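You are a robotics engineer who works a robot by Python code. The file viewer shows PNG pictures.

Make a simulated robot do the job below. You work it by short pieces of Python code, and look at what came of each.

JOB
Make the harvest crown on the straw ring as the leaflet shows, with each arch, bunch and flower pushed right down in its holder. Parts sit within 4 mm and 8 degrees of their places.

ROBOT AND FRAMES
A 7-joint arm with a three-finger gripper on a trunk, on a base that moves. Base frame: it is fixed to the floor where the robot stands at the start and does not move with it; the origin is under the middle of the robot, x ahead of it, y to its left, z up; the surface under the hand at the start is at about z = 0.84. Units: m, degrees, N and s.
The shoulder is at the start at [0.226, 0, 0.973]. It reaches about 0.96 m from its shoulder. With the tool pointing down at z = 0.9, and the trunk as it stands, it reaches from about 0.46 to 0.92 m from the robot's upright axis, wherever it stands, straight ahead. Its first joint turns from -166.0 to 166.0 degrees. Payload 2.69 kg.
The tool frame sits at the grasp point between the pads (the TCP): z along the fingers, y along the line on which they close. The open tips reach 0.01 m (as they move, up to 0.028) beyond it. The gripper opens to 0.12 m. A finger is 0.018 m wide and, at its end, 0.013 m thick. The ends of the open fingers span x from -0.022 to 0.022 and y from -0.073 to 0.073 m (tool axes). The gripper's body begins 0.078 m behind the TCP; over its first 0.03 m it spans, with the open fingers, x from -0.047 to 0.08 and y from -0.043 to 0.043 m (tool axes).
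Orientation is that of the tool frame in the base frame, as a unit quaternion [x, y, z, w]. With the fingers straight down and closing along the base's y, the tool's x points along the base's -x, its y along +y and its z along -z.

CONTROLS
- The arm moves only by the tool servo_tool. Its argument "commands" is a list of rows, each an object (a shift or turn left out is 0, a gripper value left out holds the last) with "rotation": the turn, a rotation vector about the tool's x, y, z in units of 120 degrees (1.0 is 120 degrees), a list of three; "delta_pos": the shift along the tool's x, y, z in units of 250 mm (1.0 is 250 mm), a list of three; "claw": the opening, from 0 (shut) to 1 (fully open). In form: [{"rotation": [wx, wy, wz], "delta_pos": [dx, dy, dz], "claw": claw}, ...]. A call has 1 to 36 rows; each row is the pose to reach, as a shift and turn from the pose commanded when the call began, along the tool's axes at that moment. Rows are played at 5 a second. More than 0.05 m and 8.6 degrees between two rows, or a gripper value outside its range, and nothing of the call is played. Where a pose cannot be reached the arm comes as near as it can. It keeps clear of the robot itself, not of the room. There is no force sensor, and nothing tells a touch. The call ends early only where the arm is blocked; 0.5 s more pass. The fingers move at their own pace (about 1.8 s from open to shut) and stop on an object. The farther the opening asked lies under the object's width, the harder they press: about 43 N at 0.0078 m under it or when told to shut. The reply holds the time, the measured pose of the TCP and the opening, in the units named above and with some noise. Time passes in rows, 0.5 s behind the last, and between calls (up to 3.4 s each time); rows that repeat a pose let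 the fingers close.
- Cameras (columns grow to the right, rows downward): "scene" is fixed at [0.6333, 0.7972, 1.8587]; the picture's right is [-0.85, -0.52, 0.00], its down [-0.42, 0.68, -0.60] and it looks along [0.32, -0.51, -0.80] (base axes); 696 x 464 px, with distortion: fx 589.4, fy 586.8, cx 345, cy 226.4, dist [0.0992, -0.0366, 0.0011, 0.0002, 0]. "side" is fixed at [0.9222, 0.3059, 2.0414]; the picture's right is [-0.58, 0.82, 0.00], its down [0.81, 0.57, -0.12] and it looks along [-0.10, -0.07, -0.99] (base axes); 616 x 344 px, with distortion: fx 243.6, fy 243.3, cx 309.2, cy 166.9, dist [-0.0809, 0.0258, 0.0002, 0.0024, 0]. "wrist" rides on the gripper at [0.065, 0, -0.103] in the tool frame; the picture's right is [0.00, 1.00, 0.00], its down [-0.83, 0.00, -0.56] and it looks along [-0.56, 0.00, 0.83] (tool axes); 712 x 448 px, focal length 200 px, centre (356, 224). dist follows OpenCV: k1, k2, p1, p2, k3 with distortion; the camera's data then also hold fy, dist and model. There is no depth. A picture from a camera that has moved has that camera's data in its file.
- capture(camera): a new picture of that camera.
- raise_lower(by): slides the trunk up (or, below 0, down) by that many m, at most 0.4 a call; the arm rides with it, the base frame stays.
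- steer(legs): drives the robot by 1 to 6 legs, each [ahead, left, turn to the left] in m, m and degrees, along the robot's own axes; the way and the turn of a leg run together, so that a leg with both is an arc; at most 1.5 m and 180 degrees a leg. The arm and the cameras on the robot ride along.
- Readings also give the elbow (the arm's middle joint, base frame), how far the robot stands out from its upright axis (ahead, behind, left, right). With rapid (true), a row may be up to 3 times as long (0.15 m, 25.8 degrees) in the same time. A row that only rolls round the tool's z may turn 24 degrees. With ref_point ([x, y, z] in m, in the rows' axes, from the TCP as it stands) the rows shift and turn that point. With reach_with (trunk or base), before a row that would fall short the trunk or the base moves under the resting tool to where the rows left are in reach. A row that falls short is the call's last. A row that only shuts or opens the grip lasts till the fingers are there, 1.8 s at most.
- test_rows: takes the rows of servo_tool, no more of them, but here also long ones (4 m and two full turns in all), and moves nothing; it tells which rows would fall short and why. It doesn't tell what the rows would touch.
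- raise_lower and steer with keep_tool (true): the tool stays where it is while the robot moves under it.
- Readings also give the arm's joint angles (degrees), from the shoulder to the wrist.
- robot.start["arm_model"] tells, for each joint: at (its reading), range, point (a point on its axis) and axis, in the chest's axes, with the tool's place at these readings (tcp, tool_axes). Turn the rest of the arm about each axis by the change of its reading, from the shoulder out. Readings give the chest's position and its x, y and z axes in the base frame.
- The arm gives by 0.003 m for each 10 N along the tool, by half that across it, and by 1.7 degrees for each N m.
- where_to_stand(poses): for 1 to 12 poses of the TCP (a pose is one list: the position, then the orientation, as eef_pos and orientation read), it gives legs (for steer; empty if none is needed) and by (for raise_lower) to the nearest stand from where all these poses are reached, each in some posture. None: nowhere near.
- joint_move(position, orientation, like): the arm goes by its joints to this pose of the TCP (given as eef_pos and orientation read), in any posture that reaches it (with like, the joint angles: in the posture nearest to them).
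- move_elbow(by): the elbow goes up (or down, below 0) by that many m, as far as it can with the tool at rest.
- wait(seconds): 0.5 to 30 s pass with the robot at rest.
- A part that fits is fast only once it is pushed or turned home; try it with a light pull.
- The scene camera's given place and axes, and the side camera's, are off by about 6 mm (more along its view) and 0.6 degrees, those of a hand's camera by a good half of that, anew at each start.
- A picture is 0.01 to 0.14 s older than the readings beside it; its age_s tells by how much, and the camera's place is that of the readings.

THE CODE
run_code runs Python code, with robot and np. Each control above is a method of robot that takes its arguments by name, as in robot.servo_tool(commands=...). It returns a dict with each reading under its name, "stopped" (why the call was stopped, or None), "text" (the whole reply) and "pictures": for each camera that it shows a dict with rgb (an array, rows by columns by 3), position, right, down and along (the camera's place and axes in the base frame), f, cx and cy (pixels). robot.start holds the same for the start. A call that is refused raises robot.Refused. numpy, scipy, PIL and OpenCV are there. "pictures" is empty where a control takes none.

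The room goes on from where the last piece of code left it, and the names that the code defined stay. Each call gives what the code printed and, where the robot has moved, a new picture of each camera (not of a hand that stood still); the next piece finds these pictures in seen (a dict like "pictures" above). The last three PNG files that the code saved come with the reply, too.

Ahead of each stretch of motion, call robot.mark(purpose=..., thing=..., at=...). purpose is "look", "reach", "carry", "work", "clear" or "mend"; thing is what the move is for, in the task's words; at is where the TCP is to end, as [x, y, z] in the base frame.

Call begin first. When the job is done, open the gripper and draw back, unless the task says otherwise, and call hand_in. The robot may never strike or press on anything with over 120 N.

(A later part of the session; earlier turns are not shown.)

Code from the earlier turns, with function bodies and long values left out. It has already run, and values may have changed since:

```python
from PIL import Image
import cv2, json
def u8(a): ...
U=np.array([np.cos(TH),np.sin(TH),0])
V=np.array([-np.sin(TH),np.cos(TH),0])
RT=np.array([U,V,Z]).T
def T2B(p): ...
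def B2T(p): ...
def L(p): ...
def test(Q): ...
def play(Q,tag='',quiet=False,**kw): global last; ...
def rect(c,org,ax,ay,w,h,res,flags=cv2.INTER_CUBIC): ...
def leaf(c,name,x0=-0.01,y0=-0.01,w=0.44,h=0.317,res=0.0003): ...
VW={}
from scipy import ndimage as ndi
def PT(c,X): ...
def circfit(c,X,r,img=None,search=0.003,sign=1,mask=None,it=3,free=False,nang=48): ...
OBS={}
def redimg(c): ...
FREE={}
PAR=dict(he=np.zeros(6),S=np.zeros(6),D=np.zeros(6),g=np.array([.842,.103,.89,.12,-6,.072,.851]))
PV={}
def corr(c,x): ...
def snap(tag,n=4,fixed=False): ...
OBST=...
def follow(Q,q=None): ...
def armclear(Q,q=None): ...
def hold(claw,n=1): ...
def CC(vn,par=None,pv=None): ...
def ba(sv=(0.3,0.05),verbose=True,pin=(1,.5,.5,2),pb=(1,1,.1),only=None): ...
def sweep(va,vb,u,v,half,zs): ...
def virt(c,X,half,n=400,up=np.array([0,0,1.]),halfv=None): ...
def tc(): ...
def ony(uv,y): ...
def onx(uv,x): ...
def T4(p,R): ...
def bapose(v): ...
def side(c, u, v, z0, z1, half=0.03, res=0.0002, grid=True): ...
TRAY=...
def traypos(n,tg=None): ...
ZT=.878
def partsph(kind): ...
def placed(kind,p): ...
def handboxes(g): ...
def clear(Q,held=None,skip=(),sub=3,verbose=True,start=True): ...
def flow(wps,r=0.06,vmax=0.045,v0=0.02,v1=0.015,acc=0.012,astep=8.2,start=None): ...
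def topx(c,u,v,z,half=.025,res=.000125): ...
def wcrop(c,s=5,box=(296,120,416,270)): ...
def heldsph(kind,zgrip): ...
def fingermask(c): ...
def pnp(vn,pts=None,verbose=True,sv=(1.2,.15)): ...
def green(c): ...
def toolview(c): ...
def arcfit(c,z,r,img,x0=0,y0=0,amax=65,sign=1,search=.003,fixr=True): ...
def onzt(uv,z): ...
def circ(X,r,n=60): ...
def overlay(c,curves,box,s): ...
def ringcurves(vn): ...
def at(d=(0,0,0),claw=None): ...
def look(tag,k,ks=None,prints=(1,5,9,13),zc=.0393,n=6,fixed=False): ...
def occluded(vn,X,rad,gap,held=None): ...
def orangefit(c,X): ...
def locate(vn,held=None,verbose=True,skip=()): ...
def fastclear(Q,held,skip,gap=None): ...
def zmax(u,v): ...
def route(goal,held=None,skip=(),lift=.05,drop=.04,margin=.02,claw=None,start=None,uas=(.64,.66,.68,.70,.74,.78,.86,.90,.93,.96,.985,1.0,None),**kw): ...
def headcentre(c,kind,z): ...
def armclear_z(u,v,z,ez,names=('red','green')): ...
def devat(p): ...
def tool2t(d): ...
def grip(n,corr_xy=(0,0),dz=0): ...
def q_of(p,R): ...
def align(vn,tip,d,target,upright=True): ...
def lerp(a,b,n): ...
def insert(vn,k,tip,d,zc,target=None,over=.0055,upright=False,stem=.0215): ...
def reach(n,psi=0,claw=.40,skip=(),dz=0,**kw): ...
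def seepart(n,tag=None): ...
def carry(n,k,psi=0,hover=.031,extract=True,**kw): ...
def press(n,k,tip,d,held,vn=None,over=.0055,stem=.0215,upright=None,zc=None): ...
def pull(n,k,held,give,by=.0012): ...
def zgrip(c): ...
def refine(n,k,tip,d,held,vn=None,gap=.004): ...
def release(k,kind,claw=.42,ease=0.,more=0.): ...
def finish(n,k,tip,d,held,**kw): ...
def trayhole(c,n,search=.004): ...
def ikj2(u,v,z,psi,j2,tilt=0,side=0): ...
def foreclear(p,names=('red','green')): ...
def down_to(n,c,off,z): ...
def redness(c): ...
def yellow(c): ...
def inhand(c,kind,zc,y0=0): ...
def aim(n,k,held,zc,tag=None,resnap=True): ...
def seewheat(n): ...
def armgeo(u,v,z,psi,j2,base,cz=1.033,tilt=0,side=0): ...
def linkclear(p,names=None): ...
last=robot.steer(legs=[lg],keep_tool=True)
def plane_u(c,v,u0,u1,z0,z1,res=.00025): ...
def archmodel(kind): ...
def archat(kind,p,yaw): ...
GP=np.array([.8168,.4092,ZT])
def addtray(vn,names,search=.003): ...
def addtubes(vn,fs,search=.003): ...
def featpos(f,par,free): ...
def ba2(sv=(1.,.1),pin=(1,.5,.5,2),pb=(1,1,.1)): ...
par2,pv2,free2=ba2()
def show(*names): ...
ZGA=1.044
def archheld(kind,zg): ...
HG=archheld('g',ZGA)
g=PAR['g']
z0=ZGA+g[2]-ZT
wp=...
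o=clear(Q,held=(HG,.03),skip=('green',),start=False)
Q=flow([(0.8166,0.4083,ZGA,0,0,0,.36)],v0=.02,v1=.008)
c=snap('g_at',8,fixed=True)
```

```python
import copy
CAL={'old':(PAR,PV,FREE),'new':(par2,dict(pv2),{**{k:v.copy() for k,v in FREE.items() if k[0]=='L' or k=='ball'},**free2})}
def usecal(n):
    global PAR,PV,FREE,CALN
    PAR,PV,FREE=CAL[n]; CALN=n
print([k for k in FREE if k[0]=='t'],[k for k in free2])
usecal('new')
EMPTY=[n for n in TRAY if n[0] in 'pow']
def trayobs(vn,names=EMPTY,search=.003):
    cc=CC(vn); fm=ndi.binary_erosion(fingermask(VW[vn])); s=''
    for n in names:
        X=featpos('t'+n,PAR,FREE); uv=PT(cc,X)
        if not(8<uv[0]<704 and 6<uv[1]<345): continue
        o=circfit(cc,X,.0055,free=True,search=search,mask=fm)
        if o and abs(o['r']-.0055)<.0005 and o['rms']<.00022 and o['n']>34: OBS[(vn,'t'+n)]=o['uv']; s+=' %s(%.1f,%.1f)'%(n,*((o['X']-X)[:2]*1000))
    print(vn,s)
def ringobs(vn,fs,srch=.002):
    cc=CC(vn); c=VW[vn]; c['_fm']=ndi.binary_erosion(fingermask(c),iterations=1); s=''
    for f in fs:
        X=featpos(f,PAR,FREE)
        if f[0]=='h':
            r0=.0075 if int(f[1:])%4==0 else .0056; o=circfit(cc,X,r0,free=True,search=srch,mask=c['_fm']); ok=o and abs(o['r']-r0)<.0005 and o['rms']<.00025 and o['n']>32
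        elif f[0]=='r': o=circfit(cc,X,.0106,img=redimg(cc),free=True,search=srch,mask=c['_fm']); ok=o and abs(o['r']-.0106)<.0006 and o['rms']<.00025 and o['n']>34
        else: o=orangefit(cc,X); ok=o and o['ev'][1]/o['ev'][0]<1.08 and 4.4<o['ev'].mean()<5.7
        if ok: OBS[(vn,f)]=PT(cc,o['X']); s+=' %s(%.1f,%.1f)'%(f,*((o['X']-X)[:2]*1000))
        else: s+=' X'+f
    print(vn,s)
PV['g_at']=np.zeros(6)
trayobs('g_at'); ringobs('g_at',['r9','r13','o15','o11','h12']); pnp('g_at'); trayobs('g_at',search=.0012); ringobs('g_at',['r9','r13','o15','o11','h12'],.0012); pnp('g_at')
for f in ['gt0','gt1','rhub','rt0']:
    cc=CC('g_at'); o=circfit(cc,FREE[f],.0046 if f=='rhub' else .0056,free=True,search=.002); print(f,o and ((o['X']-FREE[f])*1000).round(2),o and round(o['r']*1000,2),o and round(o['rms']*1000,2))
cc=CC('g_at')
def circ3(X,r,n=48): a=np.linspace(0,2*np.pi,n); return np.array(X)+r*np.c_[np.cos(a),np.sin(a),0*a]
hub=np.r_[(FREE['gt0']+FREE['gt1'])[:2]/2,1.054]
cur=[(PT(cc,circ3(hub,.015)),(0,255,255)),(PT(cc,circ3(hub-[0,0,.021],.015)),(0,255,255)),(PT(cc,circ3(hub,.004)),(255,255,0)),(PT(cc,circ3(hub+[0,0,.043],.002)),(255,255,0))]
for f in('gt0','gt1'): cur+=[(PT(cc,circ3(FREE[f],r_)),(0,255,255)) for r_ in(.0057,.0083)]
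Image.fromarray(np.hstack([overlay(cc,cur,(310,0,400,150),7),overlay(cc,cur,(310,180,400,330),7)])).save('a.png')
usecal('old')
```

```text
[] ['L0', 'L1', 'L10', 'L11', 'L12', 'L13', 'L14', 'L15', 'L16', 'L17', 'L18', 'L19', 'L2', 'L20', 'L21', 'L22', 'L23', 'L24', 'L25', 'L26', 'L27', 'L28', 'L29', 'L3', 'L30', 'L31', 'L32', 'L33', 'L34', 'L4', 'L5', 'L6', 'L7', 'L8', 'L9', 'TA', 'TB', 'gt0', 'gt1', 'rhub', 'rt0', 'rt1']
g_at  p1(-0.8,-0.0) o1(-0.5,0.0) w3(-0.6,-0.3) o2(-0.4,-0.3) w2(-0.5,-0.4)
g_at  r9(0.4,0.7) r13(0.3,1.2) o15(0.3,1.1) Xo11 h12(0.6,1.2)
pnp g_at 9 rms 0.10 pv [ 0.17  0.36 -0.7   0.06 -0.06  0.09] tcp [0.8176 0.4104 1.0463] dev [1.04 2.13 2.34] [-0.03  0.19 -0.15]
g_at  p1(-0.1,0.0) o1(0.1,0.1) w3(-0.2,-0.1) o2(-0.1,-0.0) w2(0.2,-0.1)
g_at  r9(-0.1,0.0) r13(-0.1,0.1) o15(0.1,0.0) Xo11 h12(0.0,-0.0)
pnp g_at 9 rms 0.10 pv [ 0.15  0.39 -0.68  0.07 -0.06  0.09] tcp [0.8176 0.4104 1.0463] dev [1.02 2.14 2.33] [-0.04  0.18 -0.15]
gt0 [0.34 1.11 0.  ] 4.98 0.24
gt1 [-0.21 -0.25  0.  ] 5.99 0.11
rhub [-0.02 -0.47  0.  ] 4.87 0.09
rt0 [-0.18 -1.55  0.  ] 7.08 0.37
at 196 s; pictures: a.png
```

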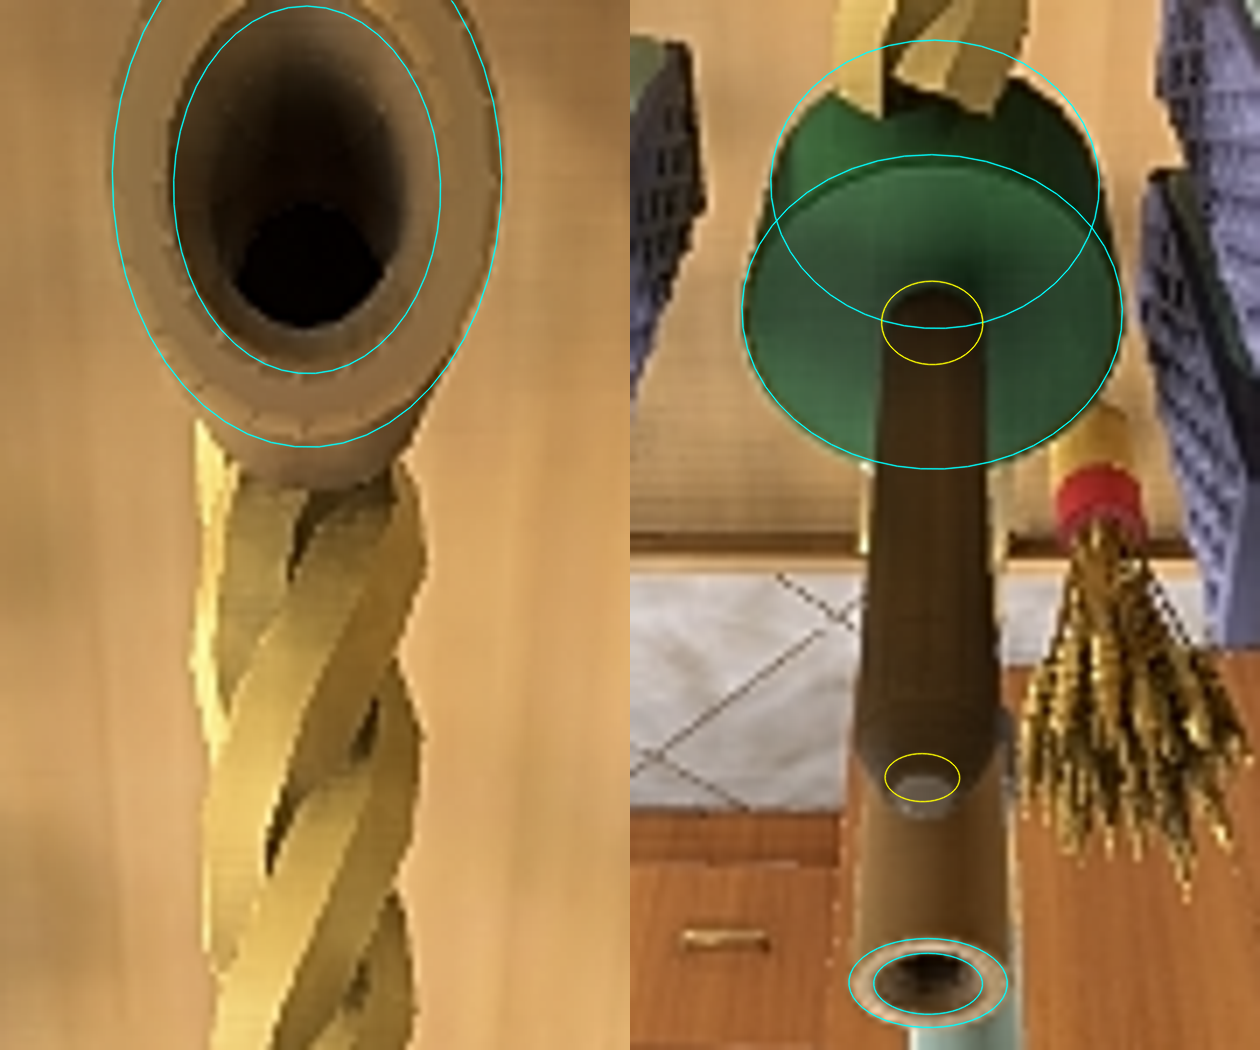

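```python
usecal('new')
d=np.array([-.0006,-.0009,-.002])
play(np.array([at(d),at(d,.17)]),'g_grip')
c=snap('g_grip',8,fixed=True)
PV['g_grip']=np.zeros(6)
for s_ in(.003,.0012): trayobs('g_grip',search=s_); ringobs('g_grip',['r9','r13','o15','h12'],s_); pnp('g_grip')
cc=CC('g_grip')
cur=[(PT(cc,circ3(hub+[0,0,.0007],.0147)),(0,255,255)),(PT(cc,circ3(hub,.004)),(255,255,0)),(PT(cc,circ3(hub+[0,0,.044],.002)),(255,255,0))]
for f in('gt0','gt1'): cur+=[(PT(cc,circ3(FREE[f],r_)),(0,255,255)) for r_ in(.0059,.0083)]
Image.fromarray(np.hstack([overlay(cc,cur,(310,0,400,150),7),overlay(cc,cur,(310,190,400,340),7)])).save('a.png')
```

```text
g_grip t 197.2 n 2 uvz [0.8165 0.4093 1.0444] err [0.5 1.9 2.4] ang [-0.   0.1 -0.1] gap 0.0284 q [42.6, 115.0, -65.2, 114.8, -56.5, 99.8, 81.0] el [0.73 0.07 1.2 ] cz 1.0341
snap g_grip tcp [0.817  0.4096 1.0431] dev [1.03 2.19 1.08] [ 0.01  0.21 -0.15]
g_grip  p1(-0.1,-0.3) o1(0.2,-0.3) w3(0.0,-0.3) o2(0.2,-0.4) w4(0.0,-0.6) p2(0.1,-0.5) p3(0.2,-0.5) o4(0.3,-0.5)
g_grip  r9(0.6,1.3) r13(0.3,1.6) o15(0.3,1.4) h12(0.4,2.0)
pnp g_grip 12 rms 0.09 pv [-0.72  0.24 -0.52 -0.03  0.08  0.08] tcp [0.8171 0.4101 1.0437] dev [1.05 2.74 1.67] [-0.1   0.24 -0.18]
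g_grip  p1(-0.1,-0.0) o1(0.2,0.0) w3(-0.1,0.1) o2(0.0,0.0) w4(-0.2,-0.2) p3(0.1,-0.1) o4(-0.1,0.0)
g_grip  r9(-0.1,0.0) r13(0.0,0.1) o15(0.1,0.1) h12(-0.1,-0.1)
pnp g_grip 12 rms 0.09 pv [-0.66  0.29 -0.53 -0.03  0.07  0.08] tcp [0.817  0.4101 1.0437] dev [1.04 2.69 1.7 ] [-0.09  0.23 -0.18]
at 197 s; pictures: scene, wrist, side, a.png
```

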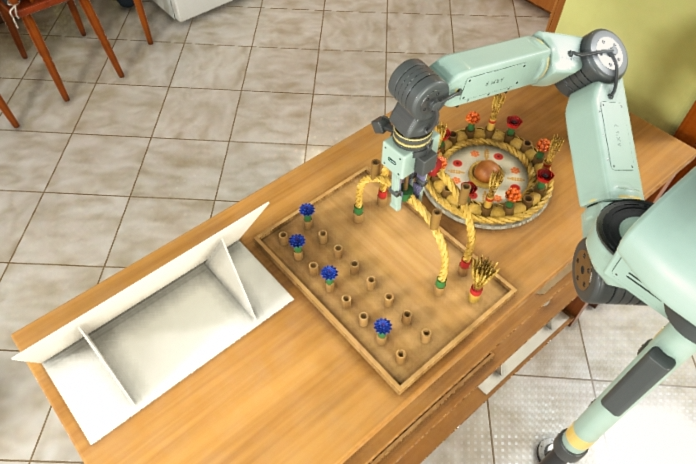

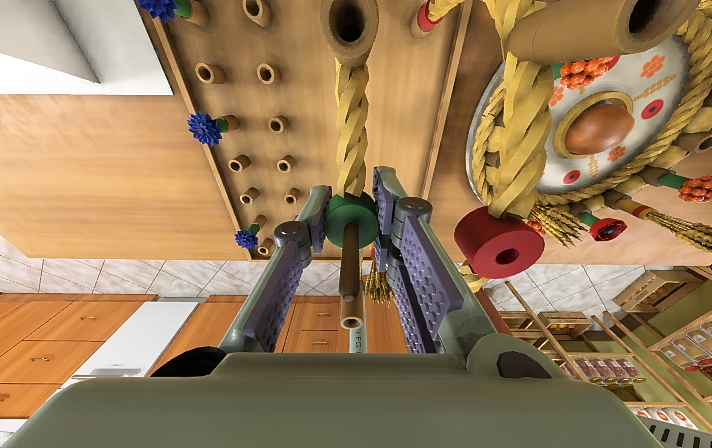

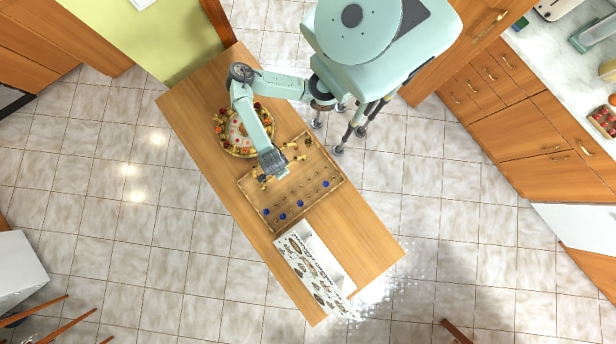

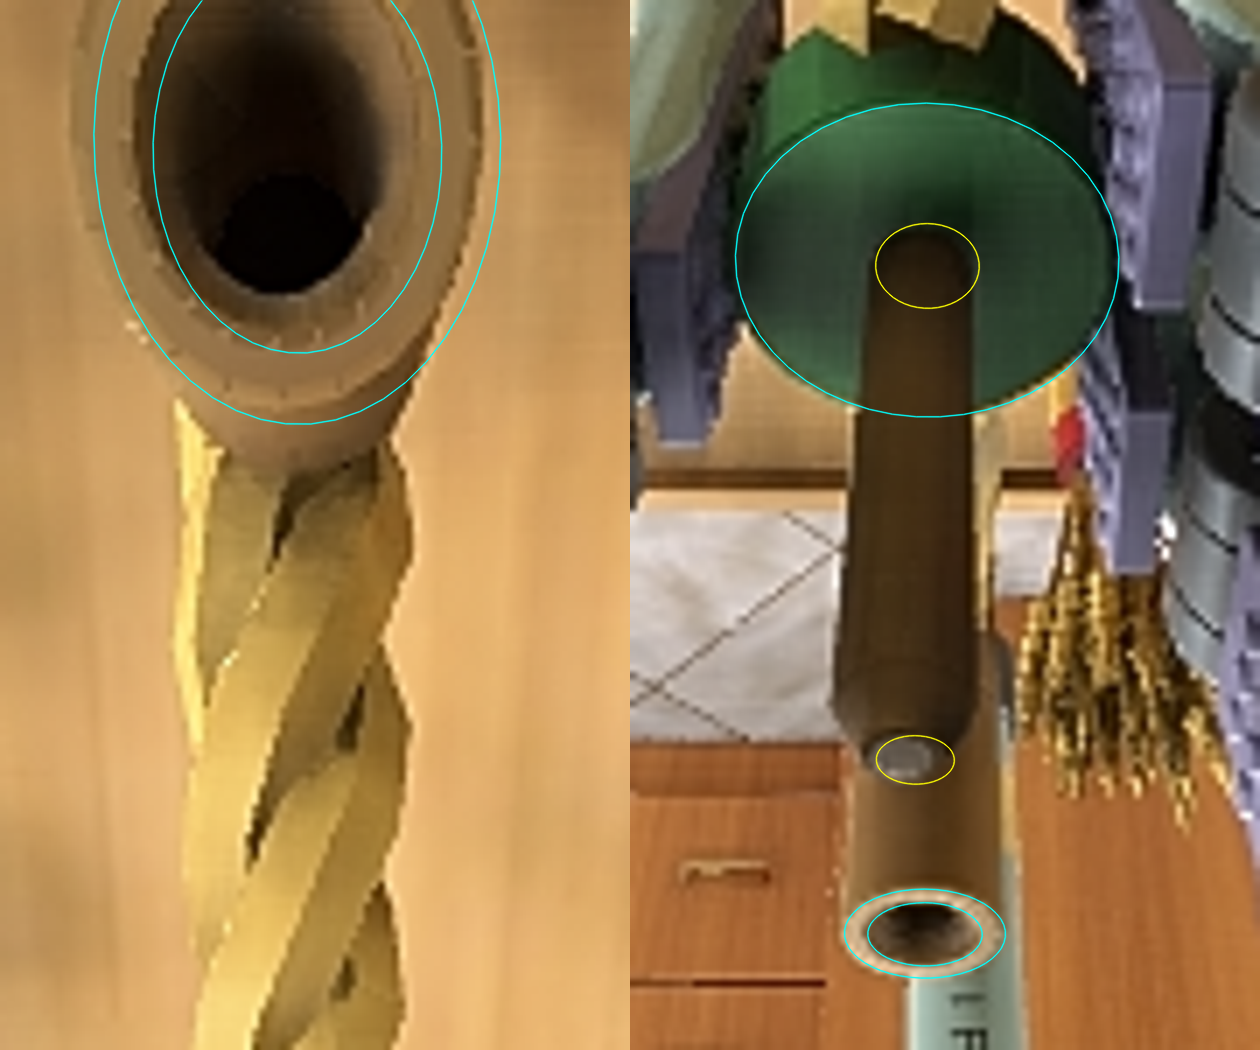

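```python
g=PAR['g']; zt_new=FREE['TA'][2]; c=VW['g_grip']
z0=c['ptrue'][2]+g[2]-zt_new; print('seat z (true)',z0)
robot.mark(purpose='carry',thing='green arch',at=L(T2B([g[0],g[1],z0])))
Q=np.array([at((0,0,dz)) for dz in (.005,.013,.024,.038,.052)])
play(Q,'g_up')
c=snap('g_up',8,fixed=True)
PV['g_up']=np.zeros(6)
for s_ in(.003,.0012): trayobs('g_up',search=s_); ringobs('g_up',['r9','r13','r1','o15','o11','h12','h4'],s_); pnp('g_up')
a=VW['g_grip']; b=c
def pair(a,b,box,s): return np.hstack([wcrop(a,s,box),wcrop(b,s,box)])
Image.fromarray(np.hstack([pair(a,b,(315,0,390,170),5),pair(a,b,(315,175,390,345),5)])).save('a.png')
```

```text
seat z (true) 1.057003676270721
g_up t 198.6 n 5 uvz [0.8158 0.4095 1.0968] err [-0.2  2.1  2.8] ang [ 0.1  0.1 -0.1] gap 0.0284 q [41.9, 118.7, -61.2, 108.4, -52.5, 104.5, 79.2] el [0.73 0.08 1.23] cz 1.0341
snap g_up tcp [0.8168 0.4102 1.0964] dev [0.85 2.83 2.36] [ 0.06  0.19 -0.04]
g_up  o1(0.0,1.2) w3(-0.3,0.7) o2(-0.6,0.8) w4(-0.3,0.4) w2(-0.1,1.1) p2(-0.4,0.9)
g_up  r9(0.9,1.9) r13(0.7,2.3) r1(0.5,2.1) o15(0.6,2.2) o11(1.1,1.9) h12(1.0,2.6) h4(0.6,1.4)
pnp g_up 13 rms 0.12 pv [0.01 0.36 0.02 0.05 0.08 0.19] tcp [0.8166 0.41   1.0965] dev [0.62 2.65 2.48] [-0.1   0.14 -0.16]
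g_up  o1(0.2,0.2) w3(-0.2,-0.2) o2(-0.5,-0.1) w4(-0.1,-0.3) w2(0.2,0.0) p2(0.0,-0.1)
g_up  r9(-0.1,0.1) r13(-0.1,0.0) r1(-0.0,0.1) o15(0.0,0.0) o11(0.1,-0.3) h12(-0.1,-0.1) h4(0.1,0.2)
pnp g_up 13 rms 0.13 pv [0.01 0.34 0.01 0.04 0.08 0.19] tcp [0.8166 0.41   1.0965] dev [0.64 2.64 2.48] [-0.1   0.14 -0.16]
at 199 s; pictures: scene, wrist, side, a.png
```

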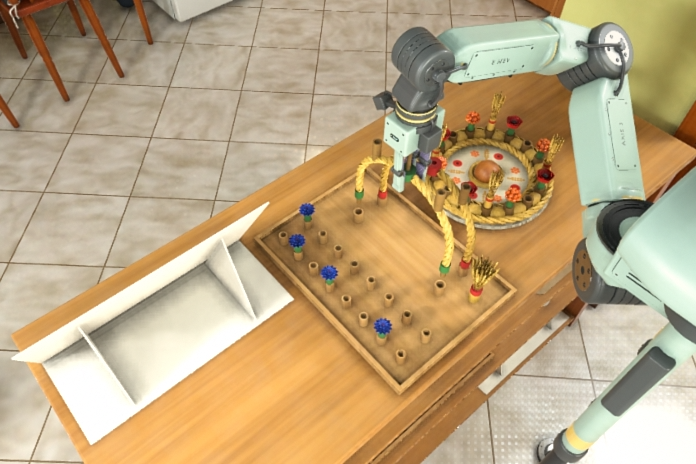

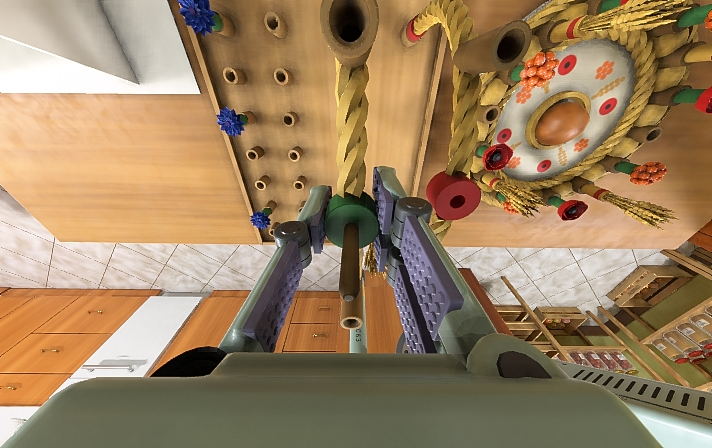

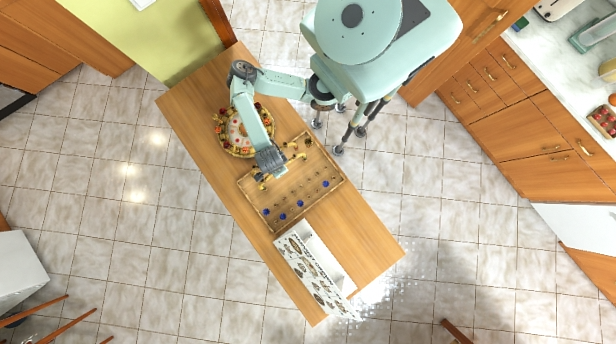

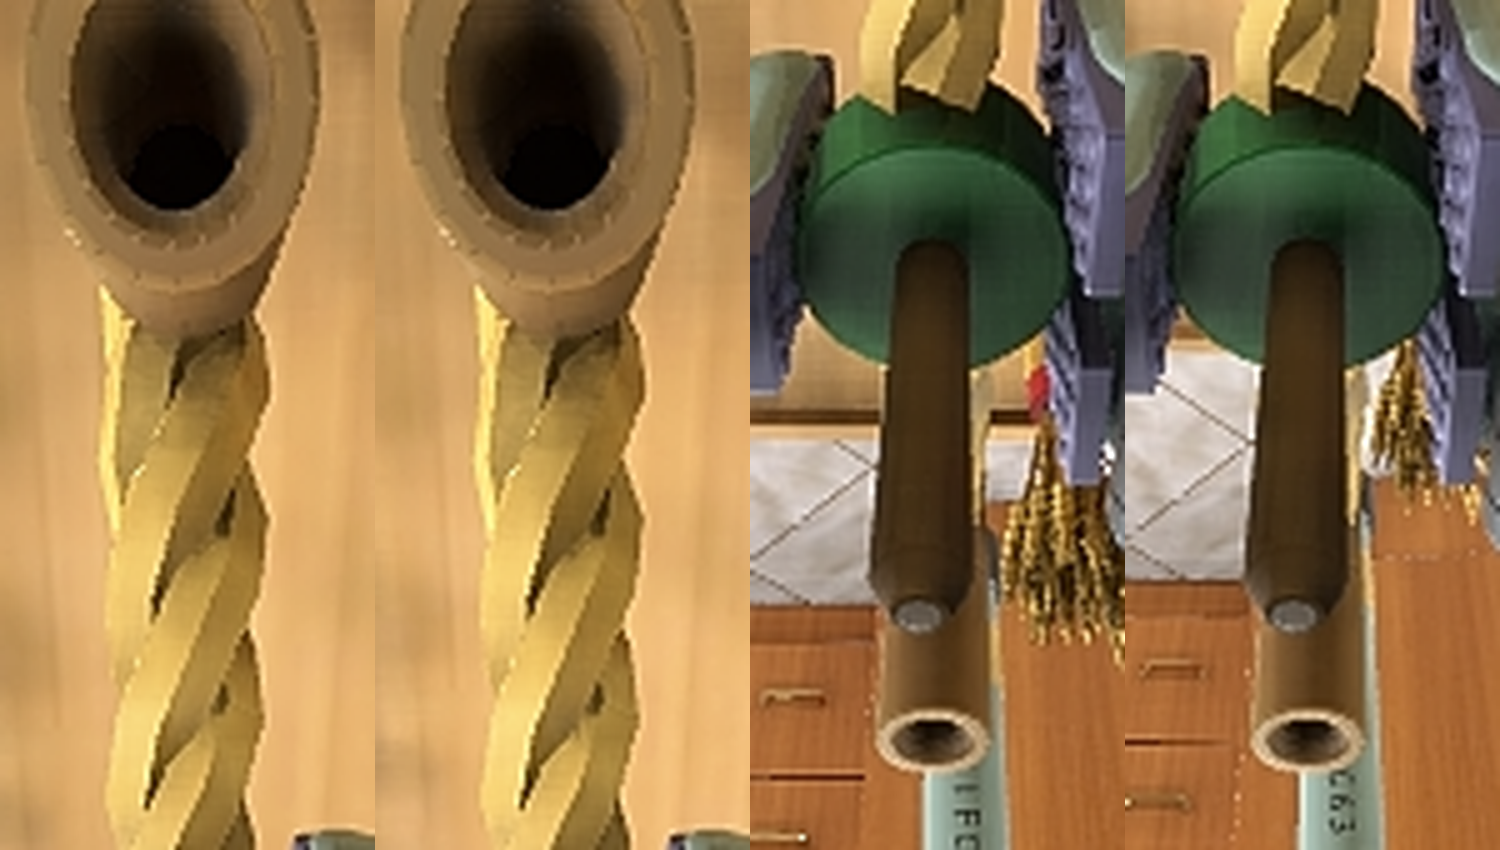

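```python
c=VW['g_grip']; p=c['ptrue']; R=RT.T@c['Rtrue']
yw=np.radians(-.25); ctr=np.array([0.8168,0.4095,zt_new]); ex=np.array([np.cos(yw),np.sin(yw),0])
FT=np.array([(ctr+s*.12*ex-p)@R for s in(1,-1)]); FD=np.array([0,0,-1.])@R; print('collar bottoms in tool',(FT*1000).round(2),'down dir',FD)
def scam(vn): return corr(VW[vn]['S'],PAR['S'])
cs=scam('g_up'); c=VW['g_up']; p=c['ptrue']; R=RT.T@c['Rtrue']; ims=[]
for i,s in enumerate((1,-1)):
    F=p+R@FT[i]; H=ctr+s*.12*ex; uv=PT(cs,(F+H)/2); box=(int(uv[0])-18,int(uv[1])-30,int(uv[0])+18,int(uv[1])+22)
    cur=[(PT(cs,circ3(F,.0092)),(0,255,255)),(PT(cs,circ3(F+[0,0,.02],.0092)),(0,255,255)),(PT(cs,circ3(F-[0,0,.022],.005)),(255,0,255)),(PT(cs,circ3(H,.0075)),(255,255,0))]
    ims+=[overlay(cs,[],box,11),overlay(cs,cur,box,11)]
Image.fromarray(np.hstack(ims)).save('a.png')
# path optimisation
HG=archmodel('g').copy(); HG[:,1]*=-1; HG[:,2]=FT[:,2].mean()-HG[:,2]
del OBST['green']
DZ=-.002
for name,wp in dict(A=[(0.83,0.425,1.14,-3,0,0),(0.92,0.44,1.165,-40,0,0),(0.99,0.37,1.165,-85,0,0),(0.99,0.2,1.165,-95.6,0,0),(0.975,0.098,1.170,-95.6,0,0,None,.04),(0.85,0.099,1.178,-95.6,0,0,None,.02),(g[0],g[1],1.14,-95.6,0,0,None,.02),(g[0],g[1],z0+.03,-95.6,0,0)],
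                 B=[(0.83,0.42,1.15,-5,0,0),(0.92,0.42,1.165,-45,0,0),(0.98,0.34,1.168,-88,0,0),(0.98,0.2,1.169,-95.6,0,0),(0.975,0.100,1.170,-95.6,0,0,None,.04),(0.845,0.102,1.178,-95.6,0,0,None,.035),(g[0],g[1],z0+.03,-95.6,0,0)]).items():
    Q=flow(wp,v1=.01); o=clear(Q,held=(HG,.03),sub=6); print(name,[(round(q[0],3),round(q[1],3),round(q[2],3),round(min(x[2] for x in o[6*i+1:6*i+7])*1000),o[6*i+6][3]) for i,q in enumerate(Q)])
print(test(Q)); F=armclear(Q)
```

```text
collar bottoms in tool [[ 120.45    0.47  167.56]
 [-119.55    0.17  168.53]] down dir [ 0.0041 -0.0016  1.    ]
hand 0.022 (red, row 0.0) part 0.006 (ringh, row 23.0) rows 23
A [(np.float64(0.825), np.float64(0.416), np.float64(1.115), 30, np.str_('top')), (np.float64(0.845), np.float64(0.425), np.float64(1.138), 49, np.str_('red')), (np.float64(0.865), np.float64(0.431), np.float64(1.149), 54, np.str_('red')), (np.float64(0.884), np.float64(0.434), np.float64(1.155), 55, np.str_('red')), (np.float64(0.902), np.float64(0.433), np.float64(1.159), 57, np.str_('red')), (np.float64(0.918), np.float64(0.429), np.float64(1.162), 59, np.str_('red')), (np.float64(0.933), np.float64(0.422), np.float64(1.164), 61, np.str_('red')), (np.float64(0.946), np.float64(0.413), np.float64(1.165), 64, np.str_('red')), (np.float64(0.959), np.float64(0.401), np.float64(1.165), 69, np.str_('red')), (np.float64(0.971), np.float64(0.385), np.float64(1.165), 70, np.str_('b1')), (np.float64(0.982), np.float64(0.362), np.float64(1.165), 61, np.str_('b1')), (np.float64(0.99), np.float64(0.323), np.float64(1.165), 45, np.str_('R2')), (np.float64(0.99), np.float64(0.28), np.float64(1.165), 37, np.str_('R2')), (np.float64(0.99), np.float64(0.237), np.float64(1.165), 41, np.str_('R1')), (np.float64(0.987), np.float64(0.193), np.float64(1.166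), 50, np.str_('R15')), (np.float64(0.983), np.float64(0.15), np.float64(1.167), 38, np.str_('R14')), (np.float64(0.969), np.float64(0.11), np.float64(1.17), 26, np.str_('R14')), (np.float64(0.929), np.float64(0.098), np.float64(1.173), 13, np.str_('R14')), (np.float64(0.886), np.float64(0.099), np.float64(1.176), 14, np.str_('R2')), (np.float64(0.847), np.float64(0.101), np.float64(1.165), 38, np.str_('R3')), (np.float64(0.84), np.float64(0.104), np.float64(1.129), 28, np.str_('R5')), (np.float64(0.839), np.float64(0.104), np.float64(1.102), 21, np.str_('ringh')), (np.float64(0.839), np.float64(0.104), np.float64(1.087), 6, np.str_('ringh'))]
hand 0.022 (red, row 0.0) part 0.006 (ringh, row 22.0) rows 22
B [(np.float64(0.824), np.float64(0.413), np.float64(1.117), 29, np.str_('top')), (np.float64(0.842), np.float64(0.418), np.float64(1.142), 45, np.str_('red')), (np.float64(0.861), np.float64(0.42), np.float64(1.153), 43, np.str_('red')), (np.float64(0.879), np.float64(0.42), np.float64(1.158), 43, np.str_('red')), (np.float64(0.896), np.float64(0.418), np.float64(1.161), 44, np.str_('red')), (np.float64(0.911), np.float64(0.412), np.float64(1.163), 47, np.str_('red')), (np.float64(0.926), np.float64(0.404), np.float64(1.165), 53, np.str_('red')), (np.float64(0.939), np.float64(0.393), np.float64(1.166), 61, np.str_('red')), (np.float64(0.951), np.float64(0.379), np.float64(1.167), 71, np.str_('red')), (np.float64(0.962), np.float64(0.362), np.float64(1.167), 67, np.str_('R2')), (np.float64(0.972), np.float64(0.337), np.float64(1.168), 45, np.str_('R2')), (np.float64(0.979), np.float64(0.296), np.float64(1.168), 27, np.str_('R2')), (np.float64(0.98), np.float64(0.252), np.float64(1.169), 28, np.str_('R2')), (np.float64(0.979), np.float64(0.208), np.float64(1.169), 41, np.str_('red')),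 (np.float64(0.978), np.float64(0.164), np.float64(1.169), 40, np.str_('R14')), (np.float64(0.973), np.float64(0.121), np.float64(1.17), 27, np.str_('R14')), (np.float64(0.937), np.float64(0.101), np.float64(1.172), 12, np.str_('R14')), (np.float64(0.892), np.float64(0.101), np.float64(1.175), 11, np.str_('R14')), (np.float64(0.851), np.float64(0.102), np.float64(1.166), 33, np.str_('R3')), (np.float64(0.842), np.float64(0.103), np.float64(1.13), 27, np.str_('R3')), (np.float64(0.84), np.float64(0.104), np.float64(1.103), 21, np.str_('ringh')), (np.float64(0.839), np.float64(0.104), np.float64(1.087), 6, np.str_('ringh'))]
would fall short: row 18, 19, 20 (row 18: the arm would meet the robot's body; short by 0.029 m and 0.0 degrees; another posture of the arm reaches the last pose; with reach_with the robot looks for a place from which the rows are in reach)
arm clearance 0.140 at row 6; max ik err 0.0000; end q [ 84. 115. -63. 106. -57. 107. 129.] elbow [ 0.54 -0.06  1.2 ]
at 199 s; pictures: scene, wrist, side, a.png
```

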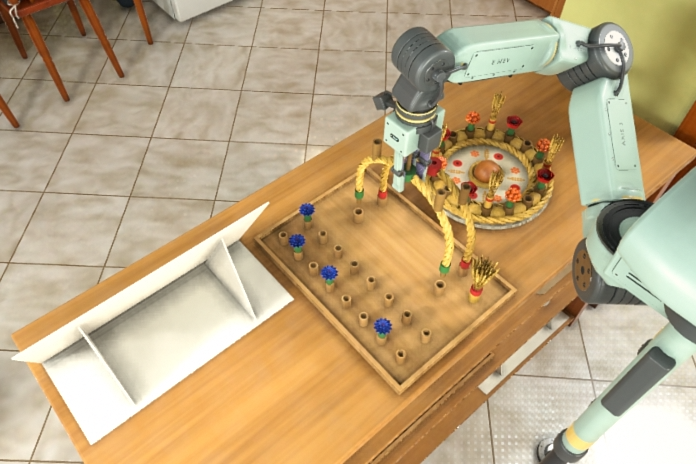

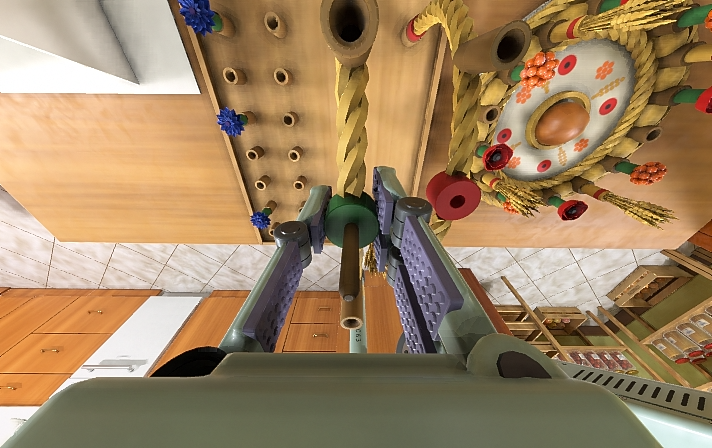

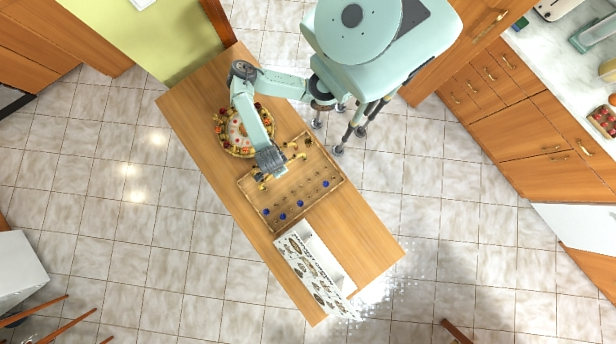

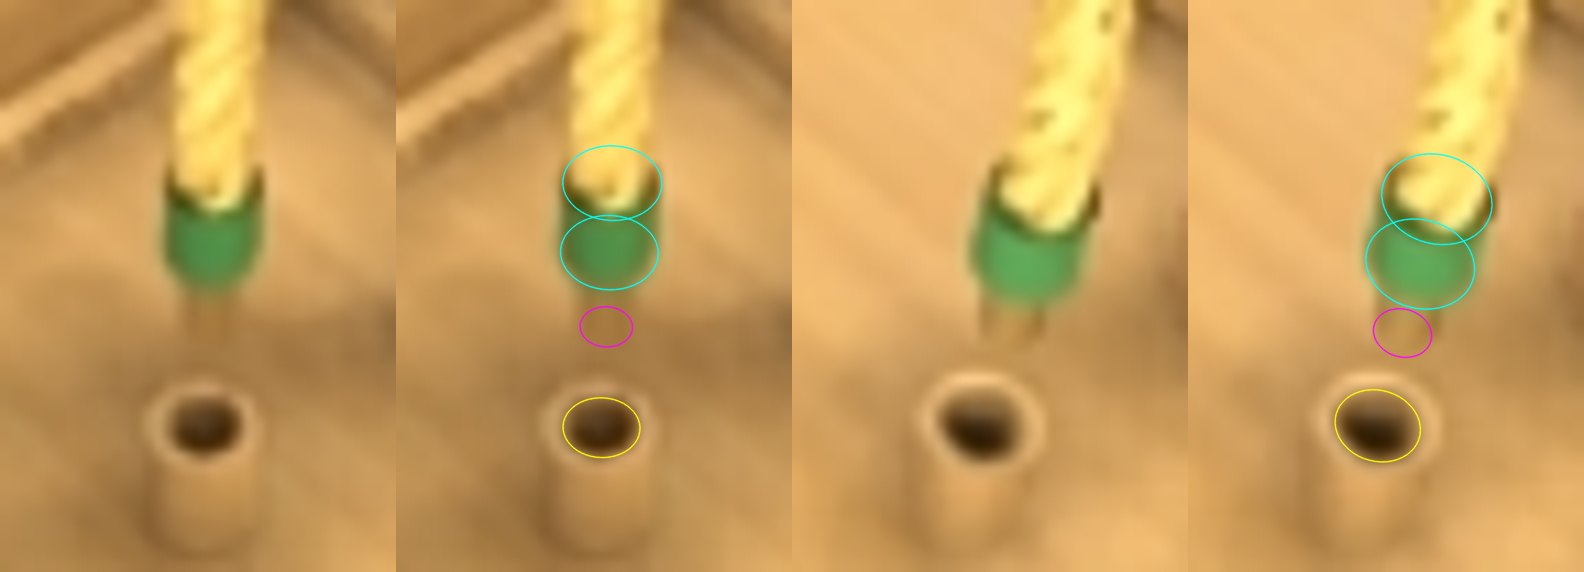

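```python
def wpA(z1,z2,tilt=0,side=0): return [(0.83,0.42,1.145,-4,0,0),(0.92,0.43,1.16,-42,0,0),(0.985,0.36,z1,-86,0,0),(0.987,0.2,z1,-95.6,tilt,side),(0.975,0.098,z1,-95.6,tilt,side,None,.04),(0.847,0.100,z2,-95.6,tilt,side,None,.025),(g[0],g[1],1.125,-95.6,0,0,None,.02),(g[0],g[1],z0+.03,-95.6,0,0)]
for z1,z2 in((1.165,1.178),(1.165,1.165),(1.155,1.155),(1.148,1.148)):
    Q=flow(wpA(z1,z2),v1=.01); print(z1,z2); o=clear(Q[:-1],held=(HG,.03),sub=6); print('  ',test(Q))
F=follow(Q); print(np.array([f[0] for f in F]).round(0))
print(robot.start['arm_model'])
```

```text
1.165 1.178
hand 0.022 (red, row 0.0) part 0.013 (R14, row 17.2) rows 21
   would fall short: row 18, 19, 20 (row 18: the arm would meet the robot's body; short by 0.025 m and 0.0 degrees; another posture of the arm reaches the last pose; with reach_with the robot looks for a place from which the rows are in reach)
1.165 1.165
hand 0.022 (red, row 0.0) part 0.012 (R14, row 17.3) rows 21
   would fall short: row 18, 19, 20 (row 18: the arm would meet the robot's body; short by 0.009 m and 0.0 degrees; another posture of the arm reaches the last pose; with reach_with the robot looks for a place from which the rows are in reach)
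1.155 1.155
hand 0.022 (red, row 0.0) part 0.009 (R14, row 17.5) rows 21
   would fall short: row 19, 20 (row 19: the arm would meet the robot's body; short by 0.03 m and 0.0 degrees; another posture of the arm reaches the last pose; with reach_with the robot looks for a place from which the rows are in reach)
1.148 1.148
hand 0.022 (red, row 0.0) part 0.008 (R14, row 17.7) rows 21
   would fall short: row 19 (row 19: the arm would meet the robot's body; short by 0.02 m and 0.0 degrees; another posture of the arm reaches the last pose; with reach_with the robot looks for a place from which the rows are in reach)
[[ 40. 121. -62. 104. -52. 106.  80.]
 [ 38. 124. -64.  97. -51. 107.  84.]
 [ 35. 124. -65.  92. -53. 109.  89.]
 [ 33. 124. -67.  88. -54. 110.  95.]
 [ 31. 124. -69.  85. -56. 111. 100.]
 [ 30. 124. -70.  82. -57. 111. 106.]
 [ 30. 124. -72.  79. -58. 111. 111.]
 [ 30. 124. -73.  77. -58. 111. 116.]
 [ 31. 124. -74.  75. -59. 111. 121.]
 [ 32. 124. -76.  74. -59. 111. 126.]
 [ 34. 124. -77.  73. -59. 110. 131.]
 [ 38. 124. -77.  73. -60. 110. 133.]
 [ 43. 123. -76.  73. -60. 111. 131.]
 [ 48. 123. -75.  73. -61. 111. 129.]
 [ 52. 122. -75.  72. -62. 112. 125.]
 [ 56. 121. -74.  71. -63. 113. 121.]
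 [ 62. 121. -72.  75. -63. 113. 118.]
 [ 70. 120. -67.  84. -60. 113. 122.]
 [ 77. 120. -63.  92. -56. 112. 124.]
 [ 82. 118. -60. 100. -55. 111. 127.]
 [ 83. 116. -61. 104. -56. 108. 128.]
 [ 84. 115. -62. 106. -57. 107. 129.]]
{'at': [66.47, 115.1, -52.05, 106.36, -51.73, 114.49, -122.74], 'range': [[-164.0, 164.0], [-66.0, 124.0], [-147.0, 147.0], [2.0, 147.0], [-164.0, 164.0], [-115.0, 115.0], [-172.0, 172.0]], 'point': [[0.1, 0.0, 0.1], [0.1, 0.0, 0.0], [0.1391, -0.0897, 0.0458], [0.252, -0.2794, 0.1724], [0.327, -0.2138, 0.24], [0.4475, -0.0264, 0.3416], [0.4475, -0.0264, 0.2716]], 'axis': [[0.0, 0.0, -1.0], [-0.9168, -0.3993, 0.0], [0.3616, -0.8303, 0.4242], [-0.6974, 0.0611, 0.7141], [0.4919, 0.7654, 0.4149], [-0.8412, 0.5408, -0.0004], [0.0006, 0.0002, -1.0]], 'slides': [False, False, False, False, False, False, False], 'tcp': [0.4476, -0.0264, 0.1062], 'tool_axes': [[-1.0, 0.0, -0.0006], [0.0, 1.0, 0.0002], [0.0006, 0.0002, -1.0]]}
at 199 s; pictures: scene, wrist, side
```

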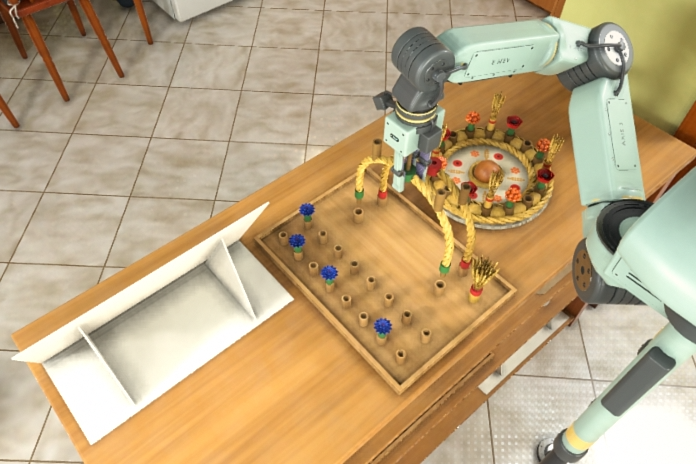

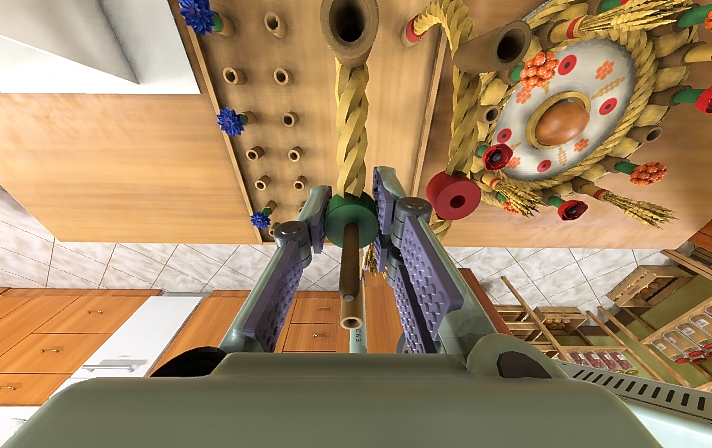

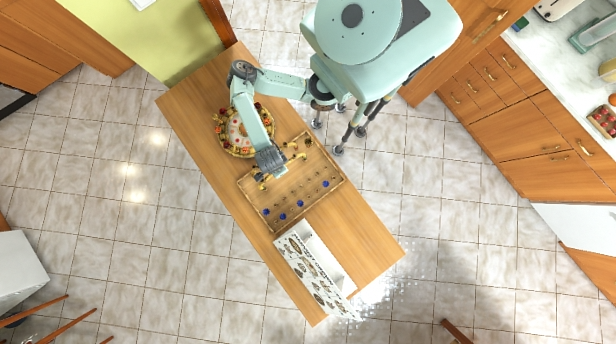

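```python
import re,time
def shoulder(base=None):
    x,y,hd=last['robot x, y, heading']; return B2T([x+.226*np.cos(np.radians(hd)),y+.226*np.sin(np.radians(hd)),0])[:2]
S0=shoulder(); print(S0)
def sweep(r,z,psi=-60,a0=20,a1=-50,tilt=0):
    A=np.arange(a0,a1-1,-2.5); Q=[np.r_[S0+r*np.array([np.cos(np.radians(a)),np.sin(np.radians(a))]),z,psi,tilt,0,.17] for a in A]
    t=test(np.array(Q)); m=re.search(r'row (\d+)',t)
    return (A[int(m.group(1))-1] if m else None),t[:150]
for r in(.3,.35,.4,.45,.5,.55,.6):
    print(r,[(z,sweep(r,z)[0]) for z in(1.12,1.14,1.16,1.17,1.18,1.19)])
print(sweep(.4,1.19)); print(sweep(.5,1.18))
```

```text
[0.4752 0.2584]
0.3 [(1.12, np.float64(-50.0)), (1.14, np.float64(-17.5)), (1.16, np.float64(-7.5)), (1.17, np.float64(-5.0)), (1.18, np.float64(-2.5)), (1.19, np.float64(0.0))]
0.35 [(1.12, np.float64(-47.5)), (1.14, np.float64(-20.0)), (1.16, np.float64(-12.5)), (1.17, np.float64(-10.0)), (1.18, np.float64(-7.5)), (1.19, np.float64(-5.0))]
0.4 [(1.12, np.float64(-42.5)), (1.14, np.float64(-22.5)), (1.16, np.float64(-17.5)), (1.17, np.float64(-15.0)), (1.18, np.float64(-12.5)), (1.19, np.float64(2.5))]
0.45 [(1.12, np.float64(-37.5)), (1.14, np.float64(-27.5)), (1.16, np.float64(-22.5)), (1.17, np.float64(-20.0)), (1.18, np.float64(-17.5)), (1.19, np.float64(20.0))]
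0.5 [(1.12, np.float64(-40.0)), (1.14, np.float64(-32.5)), (1.16, np.float64(-27.5)), (1.17, np.float64(-25.0)), (1.18, np.float64(2.5)), (1.19, np.float64(20.0))]
0.55 [(1.12, np.float64(-45.0)), (1.14, np.float64(-37.5)), (1.16, np.float64(-35.0)), (1.17, np.float64(-35.0)), (1.18, np.float64(20.0)), (1.19, np.float64(20.0))]
0.6 [(1.12, None), (1.14, np.float64(-47.5)), (1.16, np.float64(-47.5)), (1.17, np.float64(-47.5)), (1.18, np.float64(20.0)), (1.19, np.float64(20.0))]
(np.float64(2.5), 'would fall short: row 8, 10, 11, 12, 13, 14, 15, 16, 17, 18, 19, 20, 21, 22, 23, 24, 25, 26, 27, 28, 29 (row 8: joint 2, 6 at its end (1 is at the sho')
(np.float64(2.5), 'would fall short: row 8, 9, 10, 11, 12, 13, 15, 16, 17, 18, 19, 20, 21, 22, 23, 24, 25, 26, 27, 28, 29 (row 8: joint 2, 6 at its end (1 is at the shou')
at 199 s; pictures: scene, wrist, side
```

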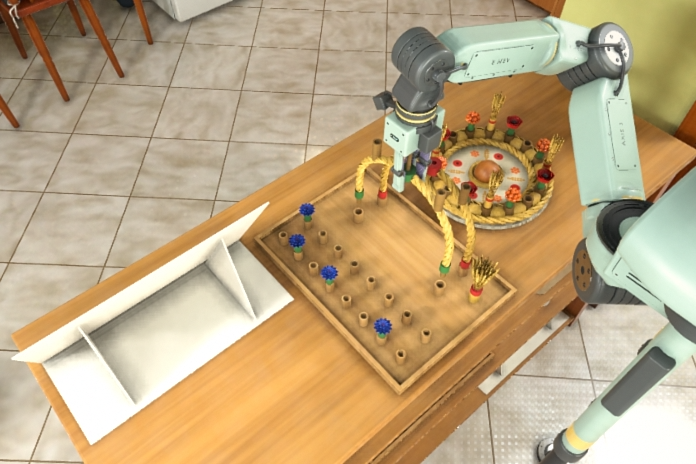

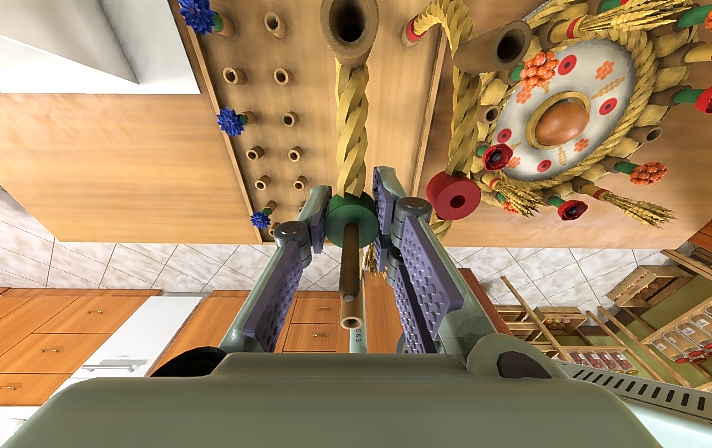

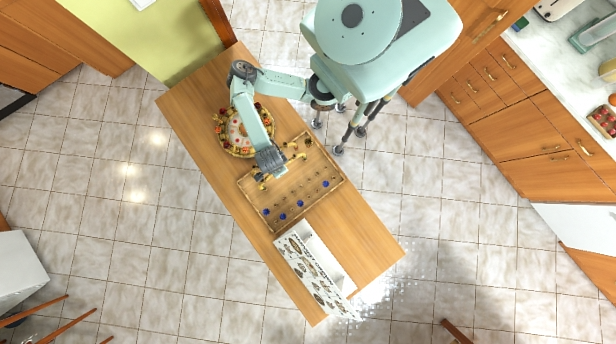

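```python
print(robot.start['text'][:1500])
cd=corr(VW['g_up']['D'],PAR['D']); cs=scam('g_up')
def topgrid(c,z,u0=-.25,u1=1.25,v0=-.55,v1=.95,res=.0015):
    im=u8(rect(c,T2B([u1,v1,z]),-V,-U,v1-v0+1e-9,u1-u0+1e-9,res)).copy()
    P=lambda u,v:(int((v1-v)/res),int((u1-u)/res))
    for u in np.arange(-.2,1.21,.1): cv2.putText(im,'%.1f'%u,(2,P(u,0)[1]+4),0,.4,(255,0,0),1)
    for v in np.arange(-.5,.91,.1): cv2.putText(im,'%.1f'%v,(P(0,v)[0]-10,12),0,.4,(255,0,0),1)
    cv2.circle(im,P(.249,.2585),int(.306/res),(255,0,0),1); cv2.circle(im,P(.249,.2585),3,(255,0,0),1)
    return im
Image.fromarray(np.hstack([topgrid(cd,0.02),topgrid(cd,.85)])).save('a.png')
Image.fromarray(topgrid(cs,0.02)).save('b.png')
Image.fromarray(u8(VW['leaf2']['rgb'])[250:360,150:560]).resize((1640,440),Image.LANCZOS).save('c.png')
```

```text
time_s: 0.0
eef_pos: [0.5731, -0.0271, 1.0771]
orientation: [0.0, 1.0, 0.0, -0.001]
finger_gap: 0.1198
joint angles: [66.5, 115.1, -52.0, 106.4, -51.7, 114.5, -122.7]
elbow: [0.3796, -0.2793, 1.1436]
trunk travel left (down, up): [-0.55, 0.063]
robot x, y, heading: [0.0038, -0.0023, 0.1]
stands out: [0.624, 0.306, 0.306, 0.348]
chest position: [0.1284, -0.0003, 0.9729]
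chest axes: [[1.0, 0.0, 0.0], [0.0, 1.0, 0.0], [0.0, 0.0, 1.0]]
at 199 s; pictures: a.png, b.png, c.png
```

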